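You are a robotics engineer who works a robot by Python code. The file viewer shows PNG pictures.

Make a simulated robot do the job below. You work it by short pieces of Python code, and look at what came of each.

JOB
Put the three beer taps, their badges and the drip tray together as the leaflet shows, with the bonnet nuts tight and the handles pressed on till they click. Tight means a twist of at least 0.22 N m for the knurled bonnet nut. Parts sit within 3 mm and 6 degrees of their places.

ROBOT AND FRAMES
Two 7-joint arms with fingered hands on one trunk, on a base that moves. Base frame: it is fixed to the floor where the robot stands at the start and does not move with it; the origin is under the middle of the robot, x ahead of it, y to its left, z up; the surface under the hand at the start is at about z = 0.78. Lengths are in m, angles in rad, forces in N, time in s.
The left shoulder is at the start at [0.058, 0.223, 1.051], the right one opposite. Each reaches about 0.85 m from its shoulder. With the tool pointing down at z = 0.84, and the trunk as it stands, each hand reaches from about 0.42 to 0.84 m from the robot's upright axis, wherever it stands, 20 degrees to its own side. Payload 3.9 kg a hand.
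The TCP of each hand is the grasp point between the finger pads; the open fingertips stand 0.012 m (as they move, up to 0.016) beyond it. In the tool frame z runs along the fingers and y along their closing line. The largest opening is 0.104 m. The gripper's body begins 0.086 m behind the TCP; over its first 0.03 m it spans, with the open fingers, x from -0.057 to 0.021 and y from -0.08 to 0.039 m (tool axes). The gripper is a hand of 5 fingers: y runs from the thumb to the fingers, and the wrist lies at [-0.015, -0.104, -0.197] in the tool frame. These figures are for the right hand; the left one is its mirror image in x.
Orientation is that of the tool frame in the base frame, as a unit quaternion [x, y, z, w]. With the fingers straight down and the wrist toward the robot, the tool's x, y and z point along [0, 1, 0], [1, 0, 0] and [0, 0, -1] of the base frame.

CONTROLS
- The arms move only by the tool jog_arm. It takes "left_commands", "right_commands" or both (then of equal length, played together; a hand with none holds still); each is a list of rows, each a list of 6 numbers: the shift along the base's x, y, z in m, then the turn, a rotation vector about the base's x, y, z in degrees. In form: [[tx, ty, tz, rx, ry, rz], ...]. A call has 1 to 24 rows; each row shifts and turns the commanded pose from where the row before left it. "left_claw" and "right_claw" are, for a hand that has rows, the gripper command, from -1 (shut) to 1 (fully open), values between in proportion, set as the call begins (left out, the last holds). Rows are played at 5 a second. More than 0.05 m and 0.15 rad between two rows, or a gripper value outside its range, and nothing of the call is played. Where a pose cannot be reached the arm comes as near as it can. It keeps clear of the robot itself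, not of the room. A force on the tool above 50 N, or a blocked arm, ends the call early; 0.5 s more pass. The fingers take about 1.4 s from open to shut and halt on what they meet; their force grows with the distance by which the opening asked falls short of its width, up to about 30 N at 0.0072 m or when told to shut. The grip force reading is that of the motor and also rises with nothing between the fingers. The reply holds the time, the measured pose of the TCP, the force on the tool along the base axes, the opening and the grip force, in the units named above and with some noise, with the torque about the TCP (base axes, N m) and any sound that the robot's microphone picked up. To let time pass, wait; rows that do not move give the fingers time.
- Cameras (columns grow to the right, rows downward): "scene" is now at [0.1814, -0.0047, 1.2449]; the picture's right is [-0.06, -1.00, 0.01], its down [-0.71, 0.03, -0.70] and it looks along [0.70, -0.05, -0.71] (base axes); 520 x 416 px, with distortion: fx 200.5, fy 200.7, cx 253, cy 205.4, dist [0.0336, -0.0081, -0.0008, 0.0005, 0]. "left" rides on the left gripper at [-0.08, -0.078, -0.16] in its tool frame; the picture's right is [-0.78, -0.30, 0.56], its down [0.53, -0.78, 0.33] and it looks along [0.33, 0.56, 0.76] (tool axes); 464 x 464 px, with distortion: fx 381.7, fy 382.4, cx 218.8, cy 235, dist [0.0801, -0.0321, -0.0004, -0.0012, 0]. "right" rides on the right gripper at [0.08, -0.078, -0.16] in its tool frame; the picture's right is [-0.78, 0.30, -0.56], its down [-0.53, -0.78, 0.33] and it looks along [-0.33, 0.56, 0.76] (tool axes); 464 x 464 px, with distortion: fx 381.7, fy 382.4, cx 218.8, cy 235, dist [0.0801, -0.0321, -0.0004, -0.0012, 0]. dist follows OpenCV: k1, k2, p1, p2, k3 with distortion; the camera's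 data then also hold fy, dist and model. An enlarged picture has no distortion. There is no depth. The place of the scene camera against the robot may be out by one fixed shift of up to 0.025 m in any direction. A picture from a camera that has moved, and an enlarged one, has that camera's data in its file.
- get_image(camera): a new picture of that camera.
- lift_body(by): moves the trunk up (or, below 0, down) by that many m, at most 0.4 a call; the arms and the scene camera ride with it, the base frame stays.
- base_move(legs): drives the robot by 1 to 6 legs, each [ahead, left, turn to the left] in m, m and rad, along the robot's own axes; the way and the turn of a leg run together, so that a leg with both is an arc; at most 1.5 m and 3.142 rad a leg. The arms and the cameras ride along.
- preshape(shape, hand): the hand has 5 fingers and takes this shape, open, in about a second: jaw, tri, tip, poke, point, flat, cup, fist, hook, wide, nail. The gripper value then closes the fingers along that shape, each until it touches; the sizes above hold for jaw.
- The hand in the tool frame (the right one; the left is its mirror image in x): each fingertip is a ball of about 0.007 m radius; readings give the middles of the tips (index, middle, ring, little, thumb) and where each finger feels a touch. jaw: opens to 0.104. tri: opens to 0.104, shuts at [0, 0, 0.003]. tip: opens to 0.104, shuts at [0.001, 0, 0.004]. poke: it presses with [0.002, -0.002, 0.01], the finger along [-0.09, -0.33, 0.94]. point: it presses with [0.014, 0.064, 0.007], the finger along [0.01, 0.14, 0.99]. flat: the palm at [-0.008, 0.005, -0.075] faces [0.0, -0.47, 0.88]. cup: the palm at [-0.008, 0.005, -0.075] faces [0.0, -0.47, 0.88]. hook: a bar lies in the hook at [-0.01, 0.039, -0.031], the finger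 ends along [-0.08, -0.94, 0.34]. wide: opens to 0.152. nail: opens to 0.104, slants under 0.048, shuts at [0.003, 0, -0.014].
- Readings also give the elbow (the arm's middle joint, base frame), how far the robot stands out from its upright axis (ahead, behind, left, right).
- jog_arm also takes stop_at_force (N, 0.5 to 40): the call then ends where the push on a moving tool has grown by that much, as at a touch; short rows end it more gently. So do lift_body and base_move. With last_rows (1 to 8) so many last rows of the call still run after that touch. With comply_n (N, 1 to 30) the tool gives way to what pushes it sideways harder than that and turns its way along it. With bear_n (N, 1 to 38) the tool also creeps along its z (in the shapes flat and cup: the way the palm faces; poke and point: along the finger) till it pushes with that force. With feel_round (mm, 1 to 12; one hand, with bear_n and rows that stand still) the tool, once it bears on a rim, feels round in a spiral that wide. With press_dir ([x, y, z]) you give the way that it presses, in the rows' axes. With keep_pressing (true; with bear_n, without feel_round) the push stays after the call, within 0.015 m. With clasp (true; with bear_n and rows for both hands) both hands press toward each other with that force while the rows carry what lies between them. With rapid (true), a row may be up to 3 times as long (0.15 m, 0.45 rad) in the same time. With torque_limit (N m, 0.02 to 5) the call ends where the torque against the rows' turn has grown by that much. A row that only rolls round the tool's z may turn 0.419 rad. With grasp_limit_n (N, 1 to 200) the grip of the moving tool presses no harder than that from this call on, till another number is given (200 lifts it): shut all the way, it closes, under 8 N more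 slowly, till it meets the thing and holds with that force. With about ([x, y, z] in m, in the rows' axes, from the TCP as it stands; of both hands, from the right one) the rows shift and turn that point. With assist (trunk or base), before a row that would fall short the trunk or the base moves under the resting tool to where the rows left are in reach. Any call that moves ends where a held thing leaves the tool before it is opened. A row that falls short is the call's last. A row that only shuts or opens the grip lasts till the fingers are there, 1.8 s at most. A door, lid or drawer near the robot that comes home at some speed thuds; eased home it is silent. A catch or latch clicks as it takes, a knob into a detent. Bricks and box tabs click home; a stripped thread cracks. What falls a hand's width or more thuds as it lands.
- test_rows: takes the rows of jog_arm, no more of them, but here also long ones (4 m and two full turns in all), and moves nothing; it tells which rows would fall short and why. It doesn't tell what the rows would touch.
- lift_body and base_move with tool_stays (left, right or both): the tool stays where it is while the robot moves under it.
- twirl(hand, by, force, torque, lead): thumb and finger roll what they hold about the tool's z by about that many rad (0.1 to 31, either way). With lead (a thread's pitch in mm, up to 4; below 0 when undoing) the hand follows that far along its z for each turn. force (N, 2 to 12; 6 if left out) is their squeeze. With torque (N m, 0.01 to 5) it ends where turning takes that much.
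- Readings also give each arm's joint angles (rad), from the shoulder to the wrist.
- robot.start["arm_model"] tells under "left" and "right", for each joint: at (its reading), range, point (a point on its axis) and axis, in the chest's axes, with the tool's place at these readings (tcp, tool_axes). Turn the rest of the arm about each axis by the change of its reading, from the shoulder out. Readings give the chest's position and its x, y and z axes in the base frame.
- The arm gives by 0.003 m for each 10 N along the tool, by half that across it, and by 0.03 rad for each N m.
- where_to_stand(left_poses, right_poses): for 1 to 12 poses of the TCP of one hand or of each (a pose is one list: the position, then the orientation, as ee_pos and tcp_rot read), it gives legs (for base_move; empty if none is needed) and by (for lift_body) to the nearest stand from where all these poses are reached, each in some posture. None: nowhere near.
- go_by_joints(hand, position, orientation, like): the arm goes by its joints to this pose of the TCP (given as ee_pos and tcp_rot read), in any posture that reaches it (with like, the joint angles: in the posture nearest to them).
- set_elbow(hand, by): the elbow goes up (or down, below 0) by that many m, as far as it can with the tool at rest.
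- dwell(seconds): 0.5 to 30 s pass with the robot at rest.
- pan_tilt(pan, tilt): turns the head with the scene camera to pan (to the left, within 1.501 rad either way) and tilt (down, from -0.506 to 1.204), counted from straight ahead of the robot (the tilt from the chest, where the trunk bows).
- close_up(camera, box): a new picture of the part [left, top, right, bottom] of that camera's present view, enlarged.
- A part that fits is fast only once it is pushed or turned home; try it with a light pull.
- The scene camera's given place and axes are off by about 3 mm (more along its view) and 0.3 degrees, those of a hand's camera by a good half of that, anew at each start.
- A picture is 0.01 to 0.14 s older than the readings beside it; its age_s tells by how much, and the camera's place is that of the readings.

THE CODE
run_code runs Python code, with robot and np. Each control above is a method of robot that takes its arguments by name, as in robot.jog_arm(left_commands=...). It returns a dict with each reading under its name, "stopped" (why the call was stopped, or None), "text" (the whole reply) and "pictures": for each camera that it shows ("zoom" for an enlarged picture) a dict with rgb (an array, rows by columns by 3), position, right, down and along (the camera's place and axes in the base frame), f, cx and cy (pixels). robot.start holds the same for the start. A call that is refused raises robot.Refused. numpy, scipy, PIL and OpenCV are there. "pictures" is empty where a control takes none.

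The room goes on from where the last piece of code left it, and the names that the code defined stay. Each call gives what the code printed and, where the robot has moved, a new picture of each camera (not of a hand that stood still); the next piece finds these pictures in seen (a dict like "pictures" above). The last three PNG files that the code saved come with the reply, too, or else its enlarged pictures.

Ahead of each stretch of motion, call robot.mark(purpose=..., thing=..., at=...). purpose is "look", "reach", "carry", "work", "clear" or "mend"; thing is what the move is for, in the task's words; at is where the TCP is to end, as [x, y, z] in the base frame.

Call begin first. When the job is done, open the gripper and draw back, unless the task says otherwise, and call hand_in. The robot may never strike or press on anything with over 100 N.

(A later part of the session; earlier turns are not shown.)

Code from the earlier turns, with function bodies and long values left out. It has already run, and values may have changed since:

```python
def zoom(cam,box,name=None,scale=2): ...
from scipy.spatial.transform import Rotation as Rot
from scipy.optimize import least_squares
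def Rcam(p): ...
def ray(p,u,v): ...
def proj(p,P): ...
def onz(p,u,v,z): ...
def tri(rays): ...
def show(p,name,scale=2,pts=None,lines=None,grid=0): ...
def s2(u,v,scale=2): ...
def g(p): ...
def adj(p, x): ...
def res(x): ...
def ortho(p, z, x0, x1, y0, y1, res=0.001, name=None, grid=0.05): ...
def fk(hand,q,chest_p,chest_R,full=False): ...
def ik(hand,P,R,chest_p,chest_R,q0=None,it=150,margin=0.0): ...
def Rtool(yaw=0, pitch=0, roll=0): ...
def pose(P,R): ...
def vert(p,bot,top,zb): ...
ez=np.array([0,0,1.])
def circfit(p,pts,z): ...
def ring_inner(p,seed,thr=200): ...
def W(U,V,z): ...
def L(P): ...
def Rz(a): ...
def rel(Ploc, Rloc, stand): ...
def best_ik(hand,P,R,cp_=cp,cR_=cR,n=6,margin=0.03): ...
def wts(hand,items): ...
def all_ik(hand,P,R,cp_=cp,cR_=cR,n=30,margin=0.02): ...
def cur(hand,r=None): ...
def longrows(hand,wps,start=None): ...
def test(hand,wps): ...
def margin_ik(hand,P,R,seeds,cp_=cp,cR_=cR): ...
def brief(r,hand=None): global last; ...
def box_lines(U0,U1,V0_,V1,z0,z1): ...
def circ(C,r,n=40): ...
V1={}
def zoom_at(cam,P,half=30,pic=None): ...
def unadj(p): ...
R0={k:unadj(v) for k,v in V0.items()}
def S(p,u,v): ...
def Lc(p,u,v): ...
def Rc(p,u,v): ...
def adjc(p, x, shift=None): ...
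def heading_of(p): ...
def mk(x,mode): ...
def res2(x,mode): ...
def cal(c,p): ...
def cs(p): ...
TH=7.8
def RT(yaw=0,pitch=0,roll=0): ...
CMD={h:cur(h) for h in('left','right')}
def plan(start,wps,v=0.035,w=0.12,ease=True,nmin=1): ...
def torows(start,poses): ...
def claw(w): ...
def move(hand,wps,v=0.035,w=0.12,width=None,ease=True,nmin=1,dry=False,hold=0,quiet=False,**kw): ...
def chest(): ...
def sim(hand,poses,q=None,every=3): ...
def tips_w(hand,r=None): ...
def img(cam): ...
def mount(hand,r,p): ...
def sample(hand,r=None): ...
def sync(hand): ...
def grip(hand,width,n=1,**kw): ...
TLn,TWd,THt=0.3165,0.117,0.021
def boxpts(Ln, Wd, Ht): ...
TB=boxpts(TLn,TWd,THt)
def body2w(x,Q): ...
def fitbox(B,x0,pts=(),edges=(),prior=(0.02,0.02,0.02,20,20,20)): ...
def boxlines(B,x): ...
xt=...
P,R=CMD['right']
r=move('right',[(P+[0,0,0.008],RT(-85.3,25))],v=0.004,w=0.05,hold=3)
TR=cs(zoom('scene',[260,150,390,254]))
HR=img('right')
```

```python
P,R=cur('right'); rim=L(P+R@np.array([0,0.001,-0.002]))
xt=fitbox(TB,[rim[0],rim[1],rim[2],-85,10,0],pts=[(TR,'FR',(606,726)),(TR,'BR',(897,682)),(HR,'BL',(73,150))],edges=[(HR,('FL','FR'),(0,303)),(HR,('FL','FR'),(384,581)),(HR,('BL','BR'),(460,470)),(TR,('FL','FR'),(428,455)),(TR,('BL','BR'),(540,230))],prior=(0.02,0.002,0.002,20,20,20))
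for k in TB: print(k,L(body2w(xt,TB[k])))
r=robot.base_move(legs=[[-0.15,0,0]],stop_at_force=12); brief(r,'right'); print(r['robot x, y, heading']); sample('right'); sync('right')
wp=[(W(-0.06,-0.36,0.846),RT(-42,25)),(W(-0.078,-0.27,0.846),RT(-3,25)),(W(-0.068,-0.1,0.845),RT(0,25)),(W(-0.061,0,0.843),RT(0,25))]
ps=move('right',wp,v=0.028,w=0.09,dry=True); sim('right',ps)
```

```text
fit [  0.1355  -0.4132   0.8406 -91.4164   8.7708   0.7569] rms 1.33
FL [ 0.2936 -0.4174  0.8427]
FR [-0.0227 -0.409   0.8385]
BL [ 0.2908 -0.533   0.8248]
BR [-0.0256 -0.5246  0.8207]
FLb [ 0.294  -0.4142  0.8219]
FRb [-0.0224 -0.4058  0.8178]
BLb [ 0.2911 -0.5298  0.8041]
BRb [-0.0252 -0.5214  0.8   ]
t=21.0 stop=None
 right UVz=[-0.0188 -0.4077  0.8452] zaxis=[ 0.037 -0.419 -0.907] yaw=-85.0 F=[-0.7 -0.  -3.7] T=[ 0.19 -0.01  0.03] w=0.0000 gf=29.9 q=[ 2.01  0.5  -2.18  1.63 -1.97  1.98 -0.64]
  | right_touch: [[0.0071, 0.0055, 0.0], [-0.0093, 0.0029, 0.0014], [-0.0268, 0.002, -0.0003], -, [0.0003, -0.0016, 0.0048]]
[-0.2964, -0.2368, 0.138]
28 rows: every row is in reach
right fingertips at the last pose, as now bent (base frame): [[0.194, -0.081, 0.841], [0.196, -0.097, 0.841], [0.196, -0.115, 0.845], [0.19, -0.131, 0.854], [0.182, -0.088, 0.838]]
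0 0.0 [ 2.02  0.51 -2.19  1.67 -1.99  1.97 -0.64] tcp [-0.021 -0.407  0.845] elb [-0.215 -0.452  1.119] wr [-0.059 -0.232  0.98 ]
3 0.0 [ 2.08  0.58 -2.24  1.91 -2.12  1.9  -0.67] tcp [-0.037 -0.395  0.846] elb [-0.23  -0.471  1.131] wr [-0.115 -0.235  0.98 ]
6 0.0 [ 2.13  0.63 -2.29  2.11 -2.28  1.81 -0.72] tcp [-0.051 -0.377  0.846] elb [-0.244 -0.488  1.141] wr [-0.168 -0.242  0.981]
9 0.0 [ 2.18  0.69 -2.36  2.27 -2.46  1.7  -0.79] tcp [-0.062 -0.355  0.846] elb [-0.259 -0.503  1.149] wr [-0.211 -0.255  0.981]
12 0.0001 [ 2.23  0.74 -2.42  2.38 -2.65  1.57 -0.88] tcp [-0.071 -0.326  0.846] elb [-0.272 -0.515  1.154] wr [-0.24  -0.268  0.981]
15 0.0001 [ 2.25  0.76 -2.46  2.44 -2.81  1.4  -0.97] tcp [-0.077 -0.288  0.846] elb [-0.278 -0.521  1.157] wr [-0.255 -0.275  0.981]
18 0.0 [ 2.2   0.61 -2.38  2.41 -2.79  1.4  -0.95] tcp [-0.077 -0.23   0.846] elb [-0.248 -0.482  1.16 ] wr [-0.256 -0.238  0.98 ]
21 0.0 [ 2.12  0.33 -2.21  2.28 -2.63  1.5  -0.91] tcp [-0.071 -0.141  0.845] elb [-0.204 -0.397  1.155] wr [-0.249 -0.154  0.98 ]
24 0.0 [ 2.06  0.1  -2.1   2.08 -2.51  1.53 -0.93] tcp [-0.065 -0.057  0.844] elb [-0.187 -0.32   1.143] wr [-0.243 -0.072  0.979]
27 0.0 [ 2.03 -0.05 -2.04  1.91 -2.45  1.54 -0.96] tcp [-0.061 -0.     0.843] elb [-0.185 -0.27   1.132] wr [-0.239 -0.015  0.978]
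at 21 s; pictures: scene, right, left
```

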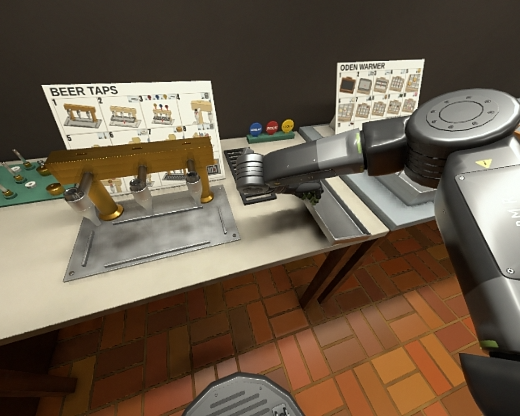

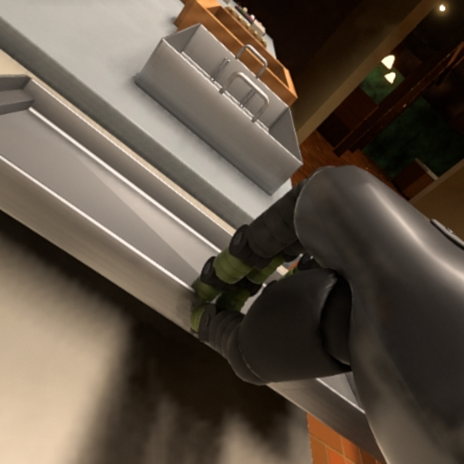

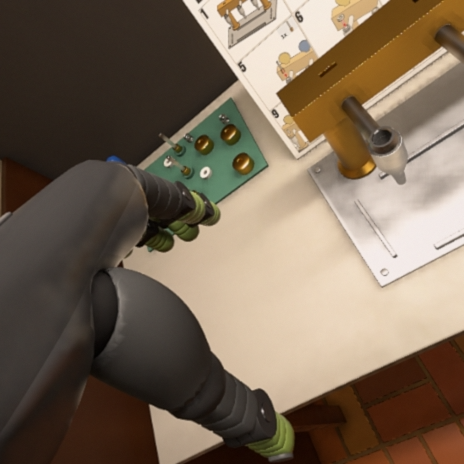

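```python
P,e=tri([ray(cs(R0['tapR']),*s2(268,596)),ray(cs(V1['tower']),*s2(791,382))]); print('spout',L(P),e)
assert P[2]>0.857
wp=[(W(-0.058,-0.365,0.850),RT(-40,26)),(W(-0.078,-0.275,0.850),RT(2,26)),(W(-0.068,-0.1,0.848),RT(6,26)),(W(-0.060,-0.003,0.846),RT(6,26))]
ps=move('right',wp,v=0.032,w=0.1,dry=True)
r=robot.test_rows(right_commands=torows(CMD['right'],ps[1::2]))
assert 'every row' in r['text']
r=move('right',wp,v=0.032,w=0.1); sample('right')
TR=cs(zoom('scene',[50,170,270,346])); show(TR,'a.png',2,grid=50); HR=img('right'); show(HR,'b.png',2,grid=50)
```

```text
spout [-0.0004 -0.108   0.8696] [np.float64(0.0001852080255673769), np.float64(0.00018520802556747578)]
26 rows: right hand would fall short: row 8, 9 (row 8: joint 3, 5 at its end (1 is at the shoulder); short by 0.019 m and 0.14 rad; another posture of the arm reaches the last pose; with assist the robot looks for a place from which the rows are in reach)
right fingertips at the last pose, as now bent (base frame): [[0.194, -0.083, 0.844], [0.198, -0.099, 0.844], [0.201, -0.117, 0.848], [0.195, -0.133, 0.857], [0.184, -0.091, 0.841]]
Traceback (most recent call last):
  File "code38", line 6, in <module>
    assert 'every row' in r['text']
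           ^^^^^^^^^^^^^^^^^^^^^^^^
AssertionError
at 21 s; pictures: scene
```

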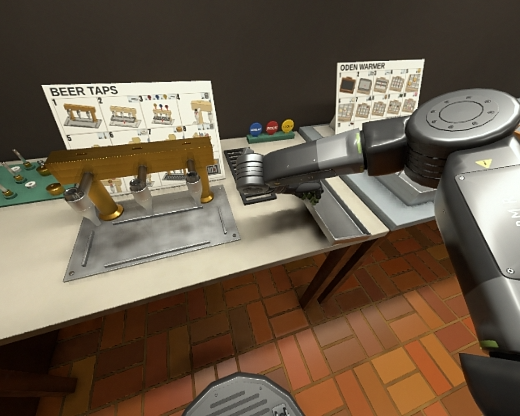

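```python
def tray_corners(P,R,dy=-6):
    y=R[:,1].copy(); y[2]=0; y/=np.linalg.norm(y); y=Rz(dy)@y; x=np.cross(ez,y)
    return [L(P+a*x+b*y) for a,b in[(.158,0),(.158,.117),(-.158,.117),(-.158,0)]]
def ok(hand,ps):
    k=int(np.ceil(len(ps)/24)); t=robot.test_rows(**{hand+'_commands':torows(CMD[hand],ps[::-1][::k][::-1])})['text']
    if 'every row' not in t: print(t.split('\n')[0])
    return 'every row' in t
wp=[(W(-0.058,-0.365,0.850),RT(-45,26)),(W(-0.086,-0.27,0.850),RT(-12,26)),(W(-0.076,-0.13,0.848),RT(0,26)),(W(-0.060,-0.003,0.846),RT(6,26))]
ps=plan(CMD['right'],wp,0.032,0.1); print(len(ps),ok('right',ps))
def segd(p,a,b): t=np.clip((p-a)@(b-a)/((b-a)@(b-a)),0,1); return np.linalg.norm(a+t*(b-a)-p)
print([round(min(segd(np.array([0.108,-0.131]),c[i][:2],c[i-1][:2]) for i in range(4)),3) for c in [tray_corners(*p) for p in ps]])
```

```text
23 True
[np.float64(0.272), np.float64(0.258), np.float64(0.238), np.float64(0.217), np.float64(0.195), np.float64(0.174), np.float64(0.155), np.float64(0.138), np.float64(0.125), np.float64(0.116), np.float64(0.103), np.float64(0.082), np.float64(0.055), np.float64(0.038), np.float64(0.045), np.float64(0.056), np.float64(0.063), np.float64(0.066), np.float64(0.065), np.float64(0.063), np.float64(0.058), np.float64(0.054), np.float64(0.051)]
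at 21 s; pictures: scene
```

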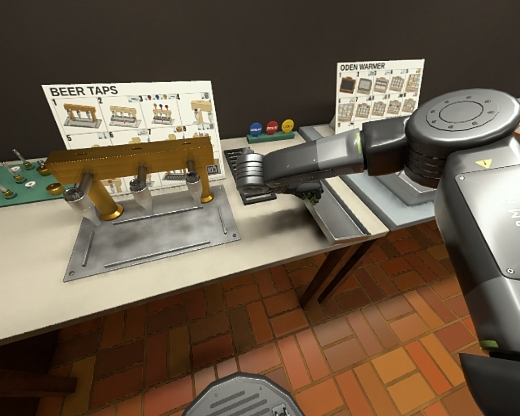

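```python
wp2=[(W(-0.060,-0.365,0.850),RT(-45,26)),(W(-0.090,-0.27,0.850),RT(-12,26)),(W(-0.080,-0.13,0.848),RT(0,26)),(W(-0.060,-0.003,0.846),RT(6,26))]
if not ok('right',plan(CMD['right'],wp2,0.032,0.1)): wp2=wp
r=move('right',wp2,v=0.032,w=0.1); sample('right')
TR=cs(zoom('scene',[50,170,270,346])); show(TR,'a.png',2,grid=50); HR=img('right'); show(HR,'b.png',2,grid=50)
```

```text
t=26.6 stop=None
 right UVz=[-0.0605 -0.0024  0.844 ] zaxis=[ 0.436  0.043 -0.899] yaw=6.1 F=[-0.3 -0.6 -2.7] T=[0.01 0.2  0.01] w=0.0000 gf=30.1 q=[ 2.01  0.03 -2.03  1.99 -2.56  1.5  -1.03]
  | right_touch: [[0.0063, 0.004, 0.0018], [-0.011, 0.003, 0.0013], [-0.0267, 0.002, 0.0016], -, [-0.0001, -0.0021, 0.0052]]
  | right joints allow a turn about the tool's z of: [5.411, -2.094]
  meas-cmd [-0.0005  0.0006 -0.002 ] 0.18
at 27 s; pictures: scene, right, a.png, b.png
```

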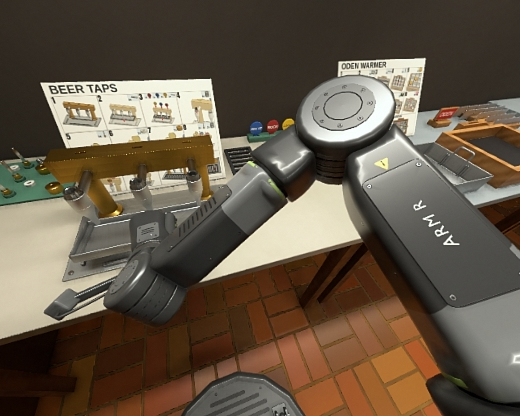

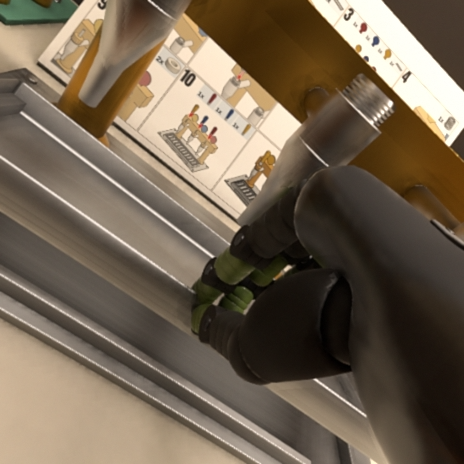

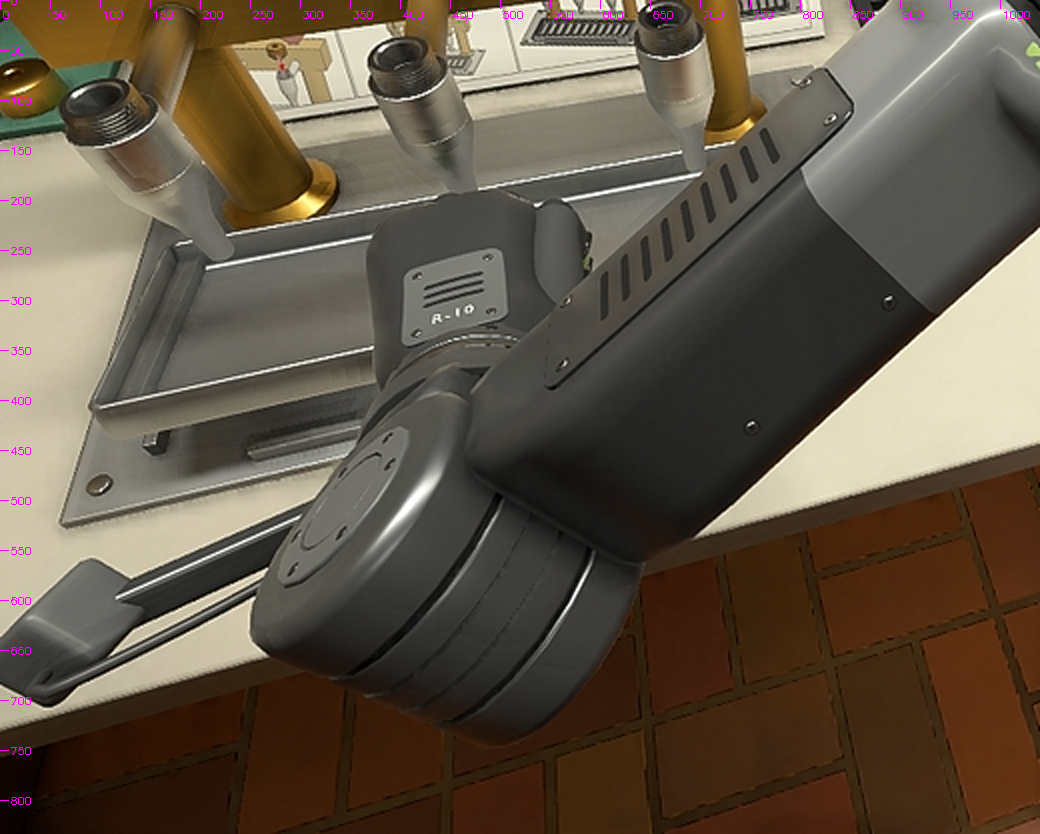

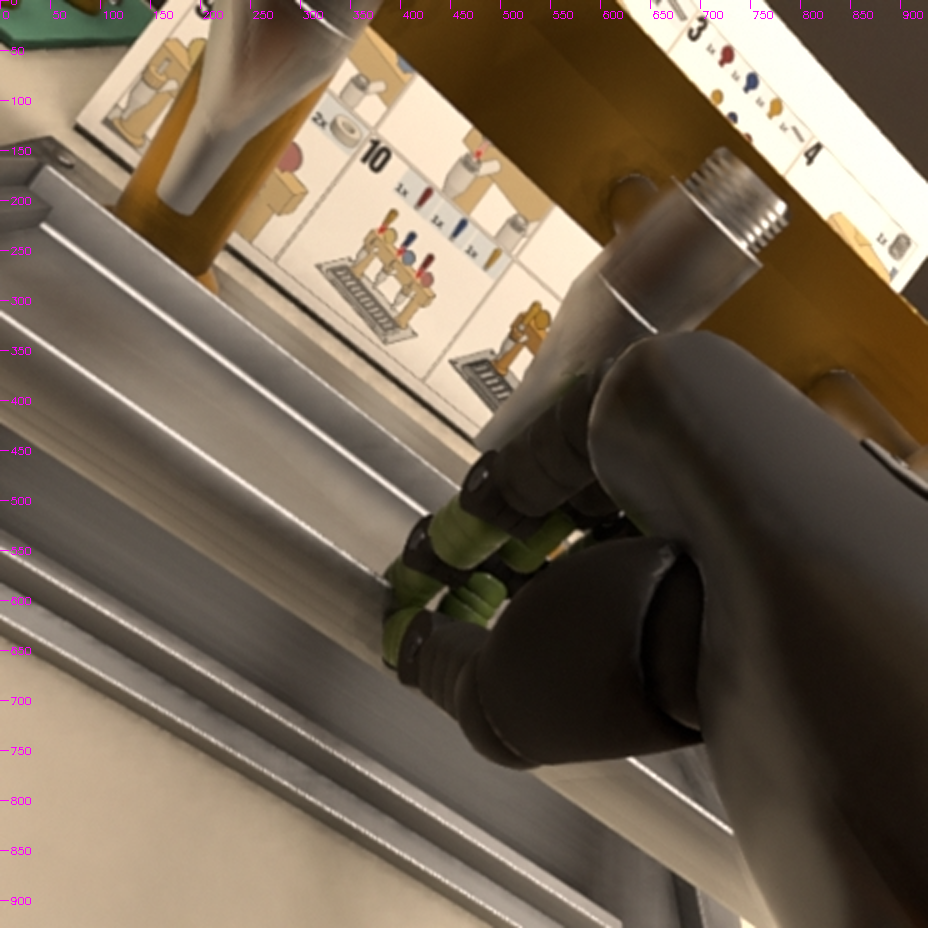

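```python
TR=cs(zoom('scene',[55,200,165,288])); HL=cal('left',zoom('left',[304,130,464,290]))
ribs=box_lines(-0.0625,0.061,-0.1615,0.163,0.7975,0.7975)
show(TR,'a.png',2,grid=50,lines=ribs);show(HL,'b.png',2,grid=50,lines=ribs);show(HR,'c.png',2,lines=ribs)
```

```text
at 27 s; pictures: a.png, b.png, c.png
```

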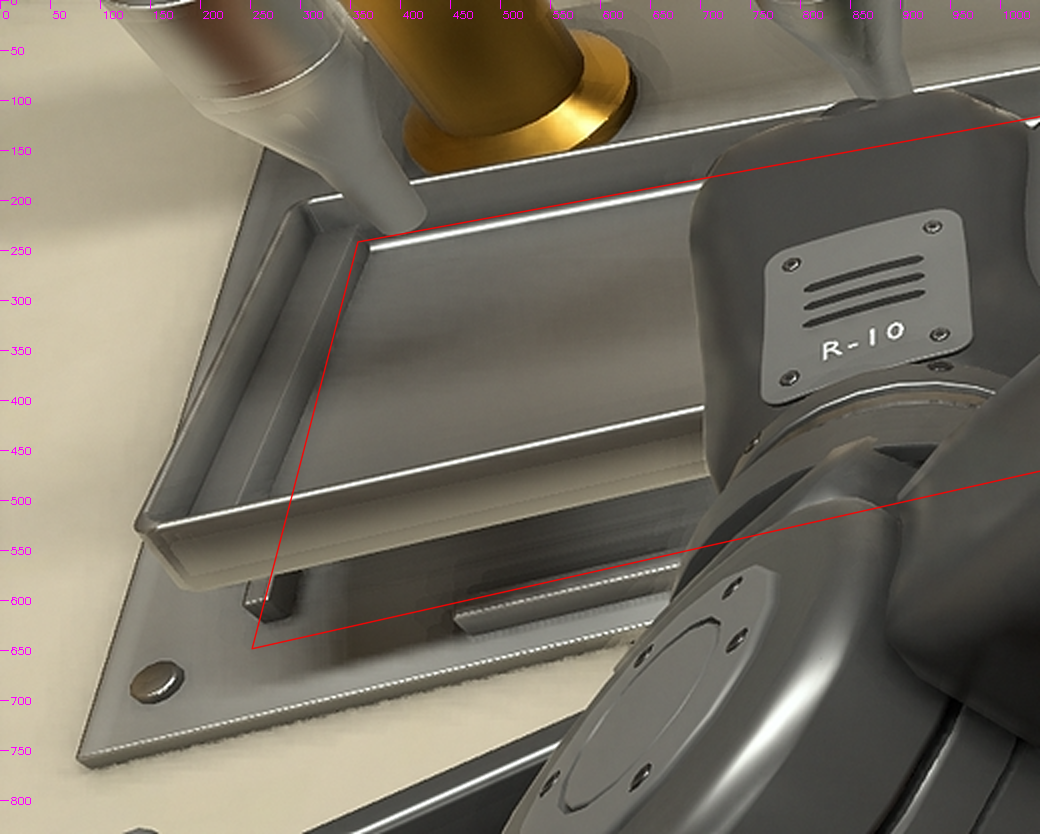

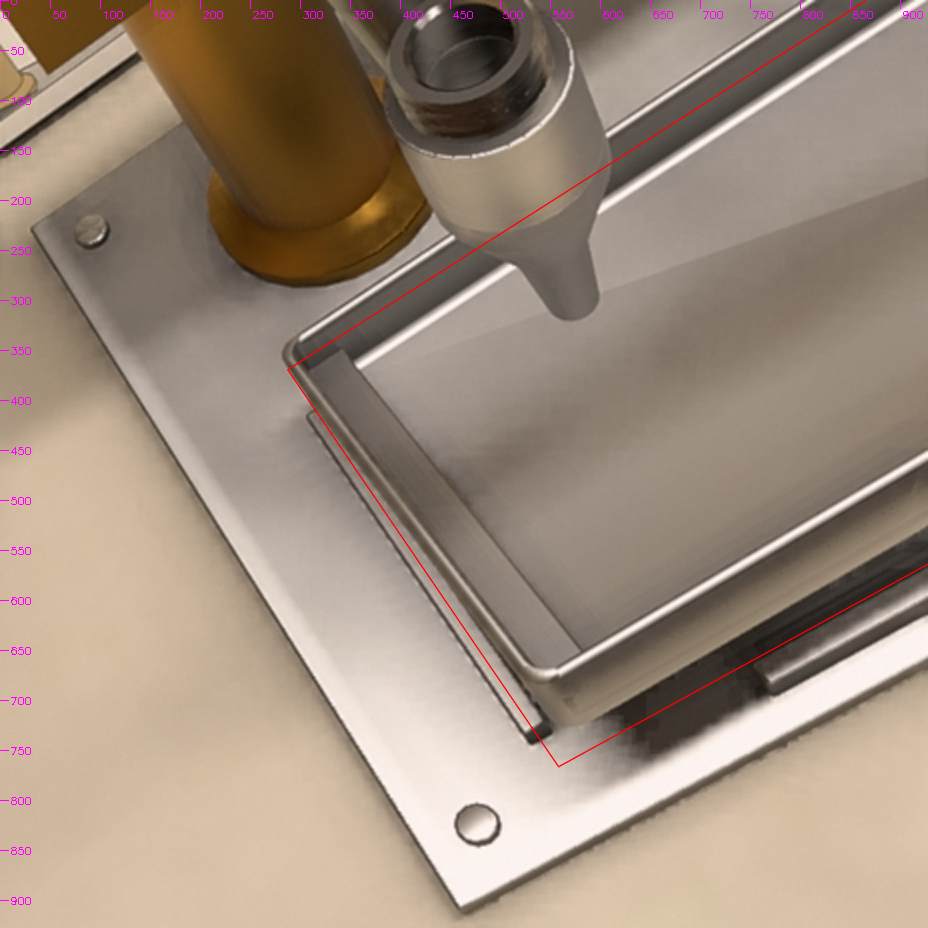

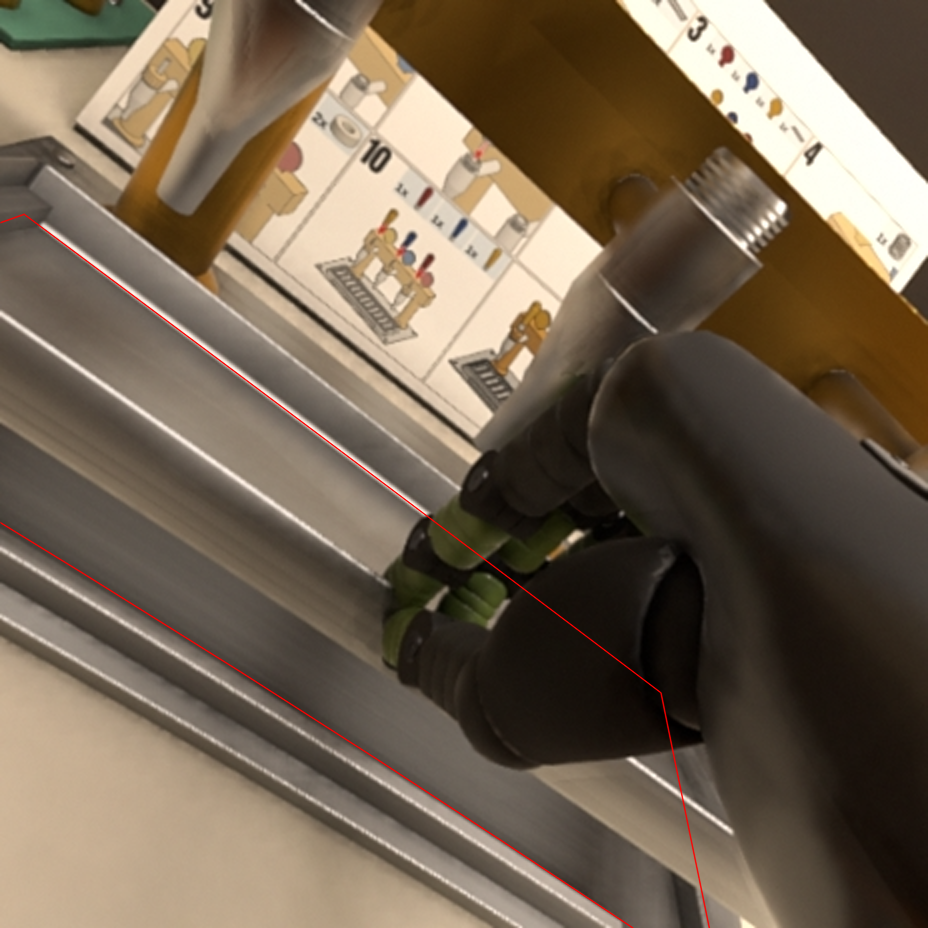

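```python
def T2(*a):
    P,e=tri([ray(p,*s2(*uv)) for p,uv in a]); return L(P),np.round(e,4)
print('left rib near in',T2((TR,(268,600)),(HL,(542,721))),'out',T2((TR,(245,604)),(HL,(524,731))))
print('front rib left front',T2((TR,(455,618)),(HL,(763,681))))
print('plate FL',T2((TR,(77,757)),(HL,(462,908))))
print('tray FL',T2((TR,(131,534)),(HL,(536,689))),'BL',T2((TR,(293,201)),(HL,(278,351)),(HR,(47,160))))
xt=fitbox(TB,[-0.058,0,0.845,0,10,0],pts=[(TR,'FL',(131,534)),(HL,'FL',(536,689)),(TR,'BL',(293,201)),(HL,'BL',(278,351)),(HR,'BL',(47,160))],
 edges=[(HR,('FL','FR'),(0,316)),(HR,('FL','FR'),(384,586)),(HR,('FL','FR'),(730,836)),(HR,('BL','BR'),(460,482)),(TR,('FL','FR'),(703,411)),(TR,('BL','BR'),(1038,64)),(HL,('FL','FR'),(926,461)),(HL,('BL','BR'),(795,0))])
for k in TB: print(k,L(body2w(xt,TB[k])))
print(L(cur('right')[0]))
```

```text
left rib near in (array([-0.0525,  0.1603,  0.8006]), array([0.0003, 0.0003])) out (array([-0.0528,  0.1646,  0.8014]), array([0.0003, 0.0003]))
front rib left front (array([-0.0683,  0.1189,  0.7996]), array([0.0001, 0.0001]))
plate FL (array([-0.0783,  0.1968,  0.7928]), array([0.0005, 0.0005]))
tray FL (array([-0.0653,  0.1577,  0.8533]), array([0.0004, 0.0004])) BL (array([0.0512, 0.1618, 0.8255]), array([0.0016, 0.0009, 0.0016]))
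fit [-0.0586  0.0002  0.8446  1.9397 10.9177  1.3437] rms 0.9
FL [-0.0632  0.1584  0.8482]
FR [-0.0539 -0.1579  0.8409]
BL [0.0516 0.1622 0.8261]
BR [ 0.0609 -0.154   0.8188]
FLb [-0.0672  0.1587  0.8276]
FRb [-0.0579 -0.1576  0.8203]
BLb [0.0476 0.1626 0.8055]
BRb [ 0.0569 -0.1537  0.7982]
[-0.0605 -0.0024  0.844 ]
at 27 s; pictures: none, as the robot has not moved
```

```python
sync('right')
r=move('right',[(W(-0.0615,-0.0035,0.829),RT(4.6,23))],v=0.005,w=0.03,hold=2,stop_at_force=8); sample('right')
TR=cs(zoom('scene',[55,200,165,288])); HL=cal('left',zoom('left',[304,130,464,290])); HR=img('right')
show(TR,'a.png',2,grid=50,lines=ribs);show(HL,'b.png',2,grid=50,lines=ribs);show(HR,'c.png',2,grid=50)
```

```text
t=28.2 stop=None
 right UVz=[-0.0601 -0.0043  0.8297] zaxis=[ 0.389  0.033 -0.92 ] yaw=4.5 F=[ 0.2  1.  -2.8] T=[-0.02  0.16 -0.03] w=0.0000 gf=29.8 q=[ 1.98  0.03 -2.03  1.96 -2.52  1.48 -1.03]
  | left_mean force: [-0.03, -0.44, -0.34]
  | right_mean force: [0.11, -0.3, -3.2]
  | right_touch: [[0.0067, 0.0027, 0.0018], [-0.0118, 0.0024, 0.0009], [-0.0271, 0.0006, 0.0019], -, [-0.0006, -0.0021, 0.0054]]
  | right joints allow a turn about the tool's z of: [5.411, -1.92]
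  meas-cmd [ 0.0014 -0.0008  0.0007] 0.14
at 28 s; pictures: scene, right, a.png, b.png, c.png
```

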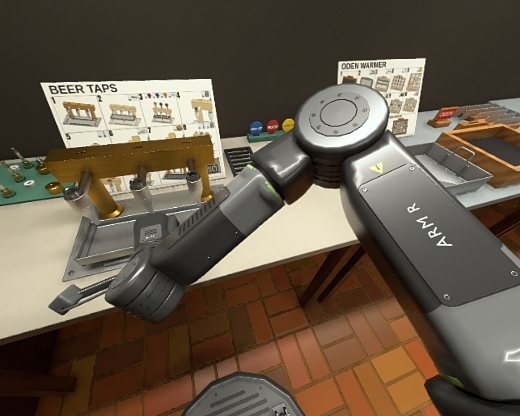

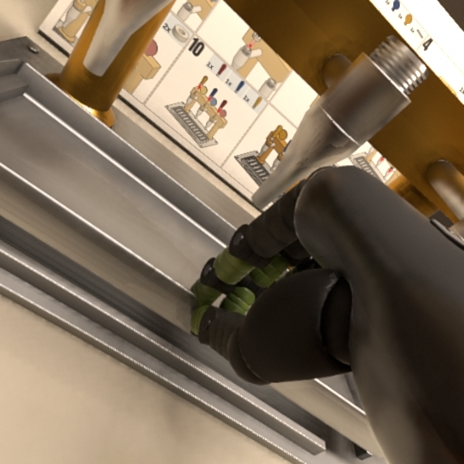

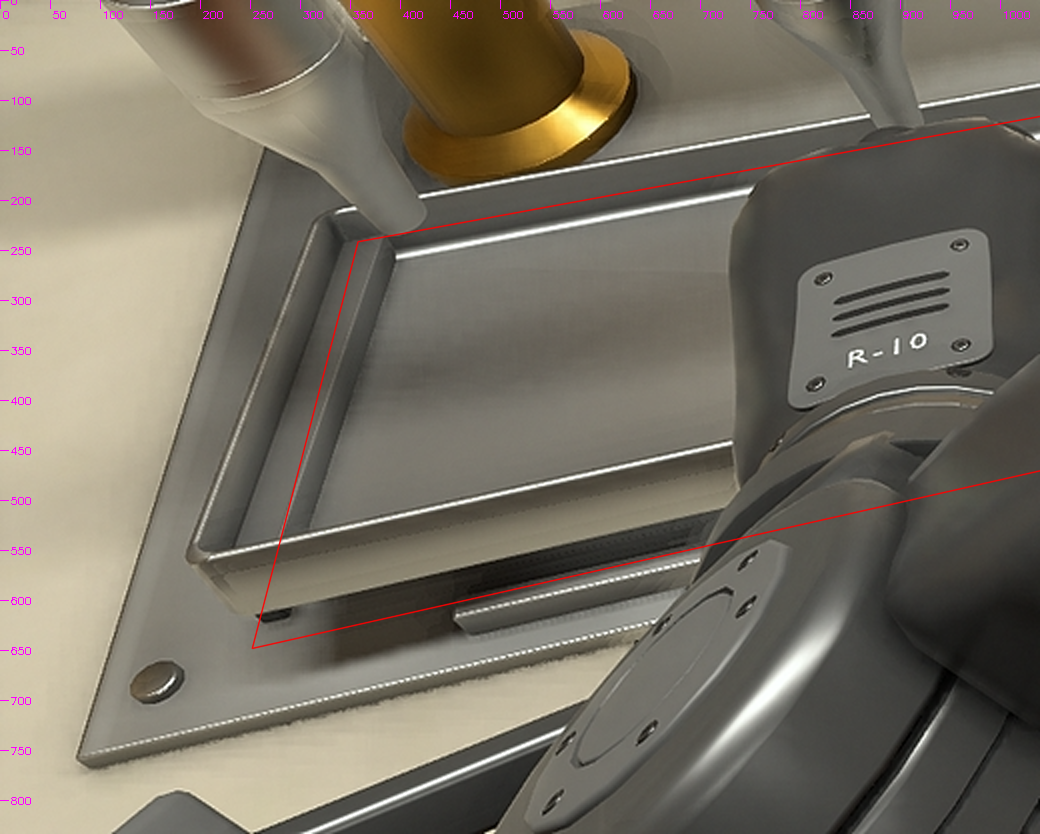

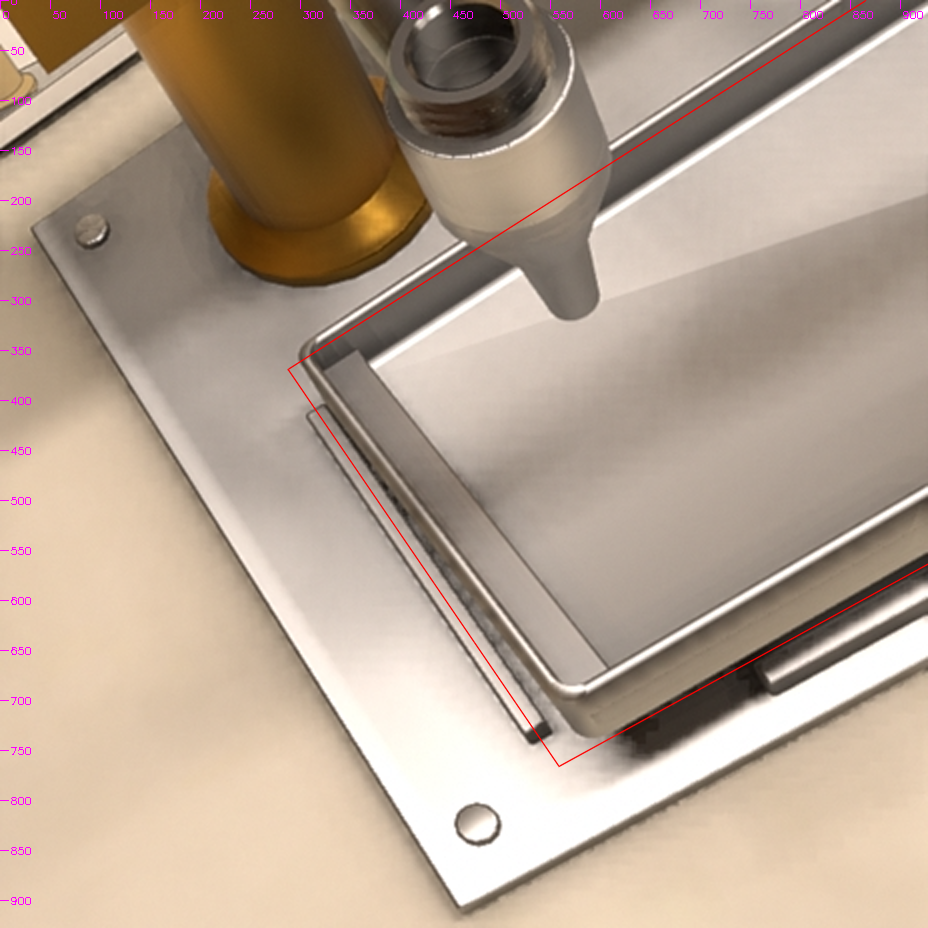

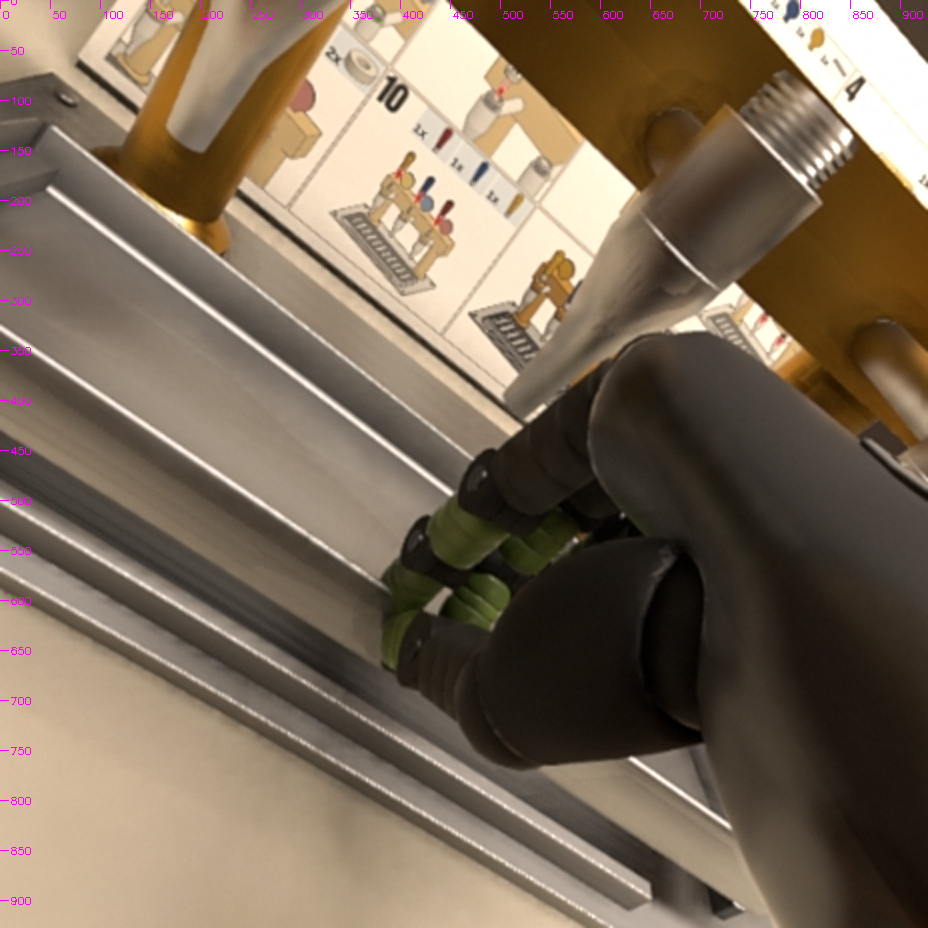

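```python
print('tray FL',T2((TR,(185,565)),(HL,(564,707))),'BL',T2((TR,(319,212)),(HL,(294,353))))
xt=fitbox(TB,[-0.058,0,0.83,0,8,0],pts=[(TR,'FL',(185,565)),(HL,'FL',(564,707)),(TR,'BL',(319,212)),(HL,'BL',(294,353)),(HR,'BL',(51,119))],
 edges=[(HR,('FL','FR'),(0,330)),(HR,('FL','FR'),(384,592)),(HR,('FL','FR'),(728,833)),(HR,('BL','BR'),(475,453)),(TR,('FL','FR'),(732,445)),(TR,('BL','BR'),(1038,81)),(HL,('FL','FR'),(926,494)),(HL,('BL','BR'),(832,0))])
for k in TB: print(k,L(body2w(xt,TB[k])))
print('front rib in right cam', [L(onz(HR,*s2(*q),0.7975)) for q in [(0,497),(650,893)]])
print('front rib in scene', [L(onz(TR,*s2(*q),0.7975)) for q in [(455,617),(698,560)]])
print('front rib in left', [L(onz(HL,*s2(*q),0.7975)) for q in [(763,681),(926,591)]])
```

```text
tray FL (array([-0.0659,  0.1552,  0.8387]), array([0.0006, 0.0006])) BL (array([0.0505, 0.1593, 0.8214]), array([0.0006, 0.0006]))
fit [-0.0594 -0.0023  0.8289  1.8228  7.0896  1.9399] rms 0.98
FL [-0.0638  0.1558  0.8343]
FR [-0.0551 -0.1604  0.8236]
BL [0.0522 0.1595 0.8198]
BR [ 0.061  -0.1567  0.8092]
FLb [-0.0664  0.1565  0.8134]
FRb [-0.0577 -0.1597  0.8028]
BLb [0.0496 0.1602 0.799 ]
BRb [ 0.0584 -0.156   0.7884]
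front rib in right cam [array([-0.0687,  0.0925,  0.7975]), array([-0.0672, -0.1155,  0.7975])]
front rib in scene [array([-0.0666,  0.1201,  0.7975]), array([-0.0661,  0.0672,  0.7975])]
front rib in left [array([-0.0677,  0.1189,  0.7975]), array([-0.0675,  0.0832,  0.7975])]
at 28 s; pictures: none, as the robot has not moved
```

```python
r=move('right',[(W(-0.0605,-0.0015,0.8165),RT(3.3,17))],v=0.004,w=0.03,hold=2,stop_at_force=8); sample('right')
TR=cs(zoom('scene',[55,200,165,288])); HL=cal('left',zoom('left',[304,130,464,290])); HR=img('right')
show(TR,'a.png',2,grid=50,lines=ribs);show(HL,'b.png',2,grid=50,lines=ribs);show(HR,'c.png',2,grid=50)
```

```text
t=30.2 stop=None
 right UVz=[-0.0584 -0.0038  0.8182] zaxis=[ 0.293  0.023 -0.956] yaw=3.1 F=[-1.3  0.4 -2.8] T=[ 0.01  0.08 -0.03] w=0.0000 gf=30.1 q=[ 1.97  0.04 -2.    1.9  -2.43  1.42 -1.09]
  | left_mean force: [0.09, -0.18, -0.15]
  | right_mean force: [-1.11, 0.36, -2.56]
  | right_touch: [[0.0068, 0.0015, 0.002], [-0.0106, 0.0009, 0.0011], [-0.027, 0.0008, 0.0014], -, [-0.0004, -0.004, 0.0045]]
  | right joints allow a turn about the tool's z of: [5.411, -1.571]
  meas-cmd [ 0.0021 -0.0023  0.0017] 0.41
at 30 s; pictures: scene, right, a.png, b.png, c.png
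```

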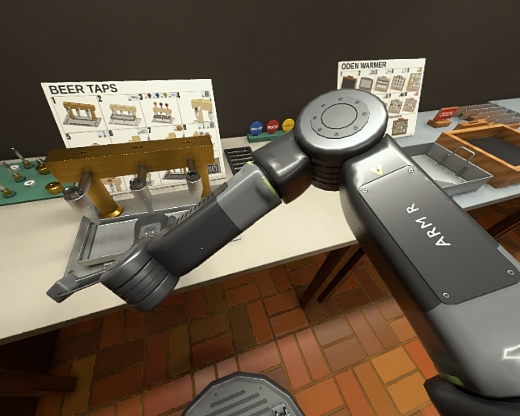

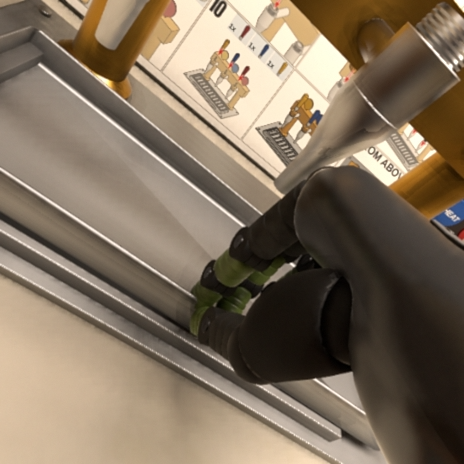

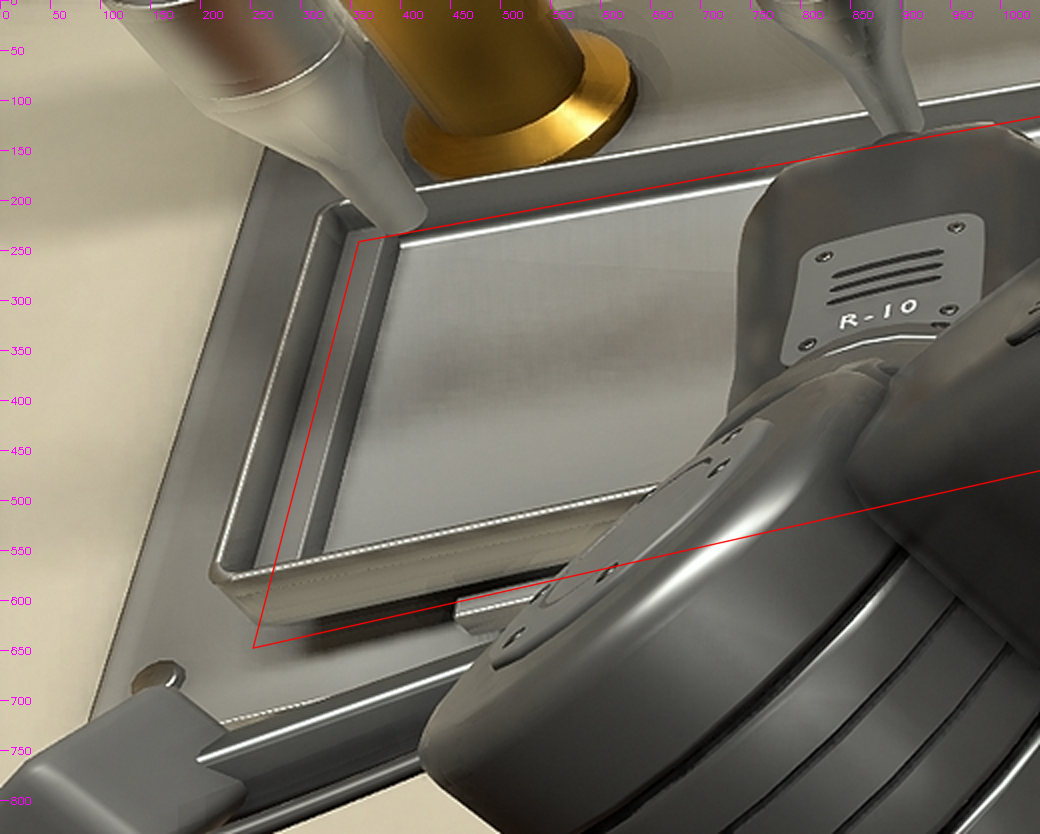

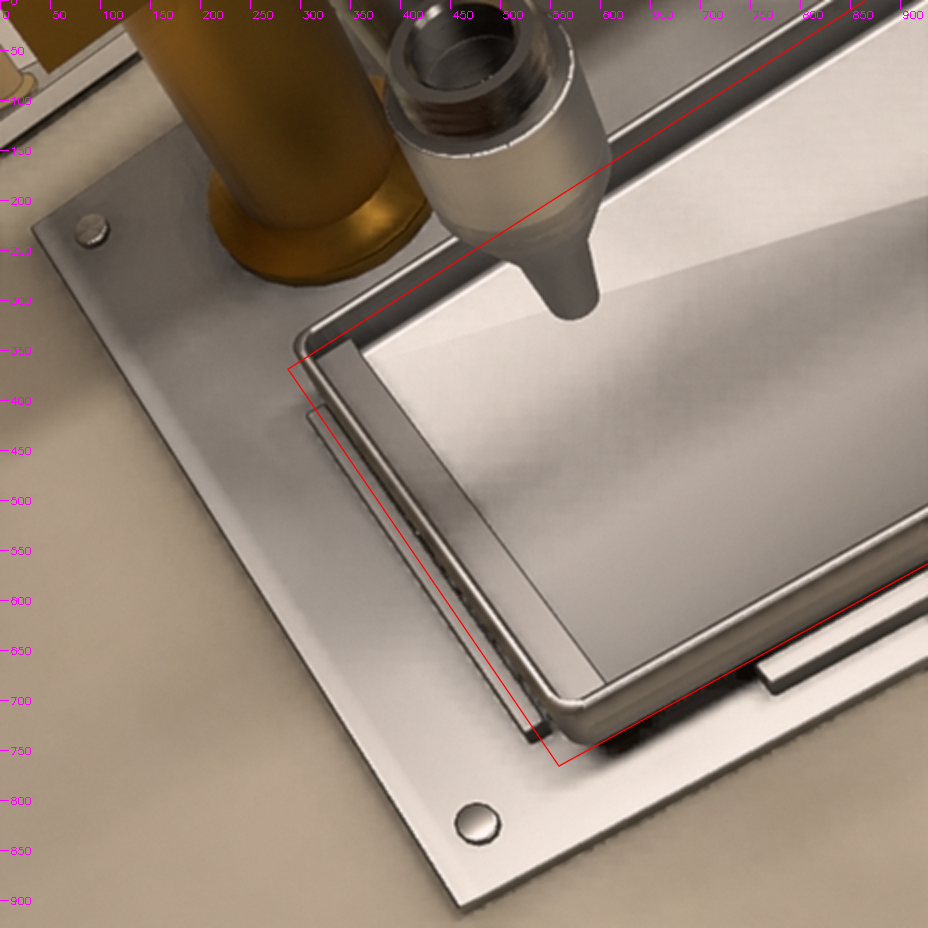

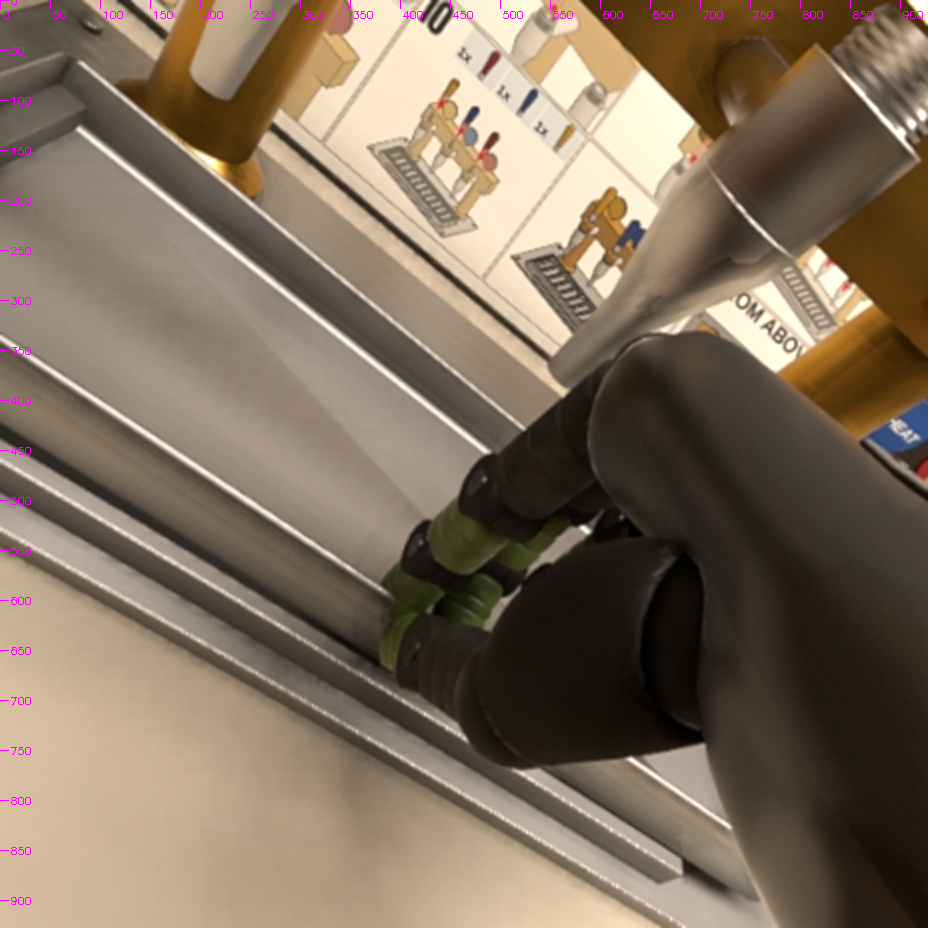

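```python
print('tray FL',T2((TR,(208,581)),(HL,(564,717))),'BL',T2((TR,(321,206)),(HL,(289,344))))
xt=fitbox(TB,[-0.058,0,0.82,0,3,0],pts=[(TR,'FL',(208,581)),(HL,'FL',(564,717)),(TR,'BL',(321,206)),(HL,'BL',(289,344)),(HR,'BL',(70,52))],
 edges=[(HR,('FL','FR'),(0,341)),(HR,('FL','FR'),(384,598)),(HR,('FL','FR'),(730,834)),(HR,('BL','BR'),(522,424)),(TR,('FL','FR'),(652,490)),(TR,('BL','BR'),(1038,81)),(HL,('FL','FR'),(926,513)),(HL,('BL','BR'),(820,0))])
for k in TB: print(k,L(body2w(xt,TB[k])))
print('front rib in right cam', [L(onz(HR,*s2(*q),0.7975)) for q in [(0,456),(682,872)]])
show(cal('right',zoom('right',[290,380,400,464])),'a.png',2,grid=50)
show(cs(zoom('scene',[180,180,260,244])),'b.png',2,lines=ribs+boxlines(TB,xt))
```

```text
tray FL (array([-0.0643,  0.1562,  0.8289]), array([0.0006, 0.0006])) BL (array([0.0528, 0.1593, 0.8216]), array([0.0003, 0.0003]))
fit [-0.0588 -0.0006  0.8157  1.0403  1.3866  2.1965] rms 1.24
FL [-0.0615  0.1576  0.8217]
FR [-0.0561 -0.1587  0.8096]
BL [0.0554 0.1597 0.8189]
BR [ 0.0609 -0.1565  0.8068]
FLb [-0.0621  0.1584  0.8007]
FRb [-0.0566 -0.1579  0.7886]
BLb [0.0549 0.1605 0.7979]
BRb [ 0.0603 -0.1557  0.7858]
front rib in right cam [array([-0.069 ,  0.0968,  0.7975]), array([-0.068 , -0.1177,  0.7975])]
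at 30 s; pictures: a.png, b.png
```

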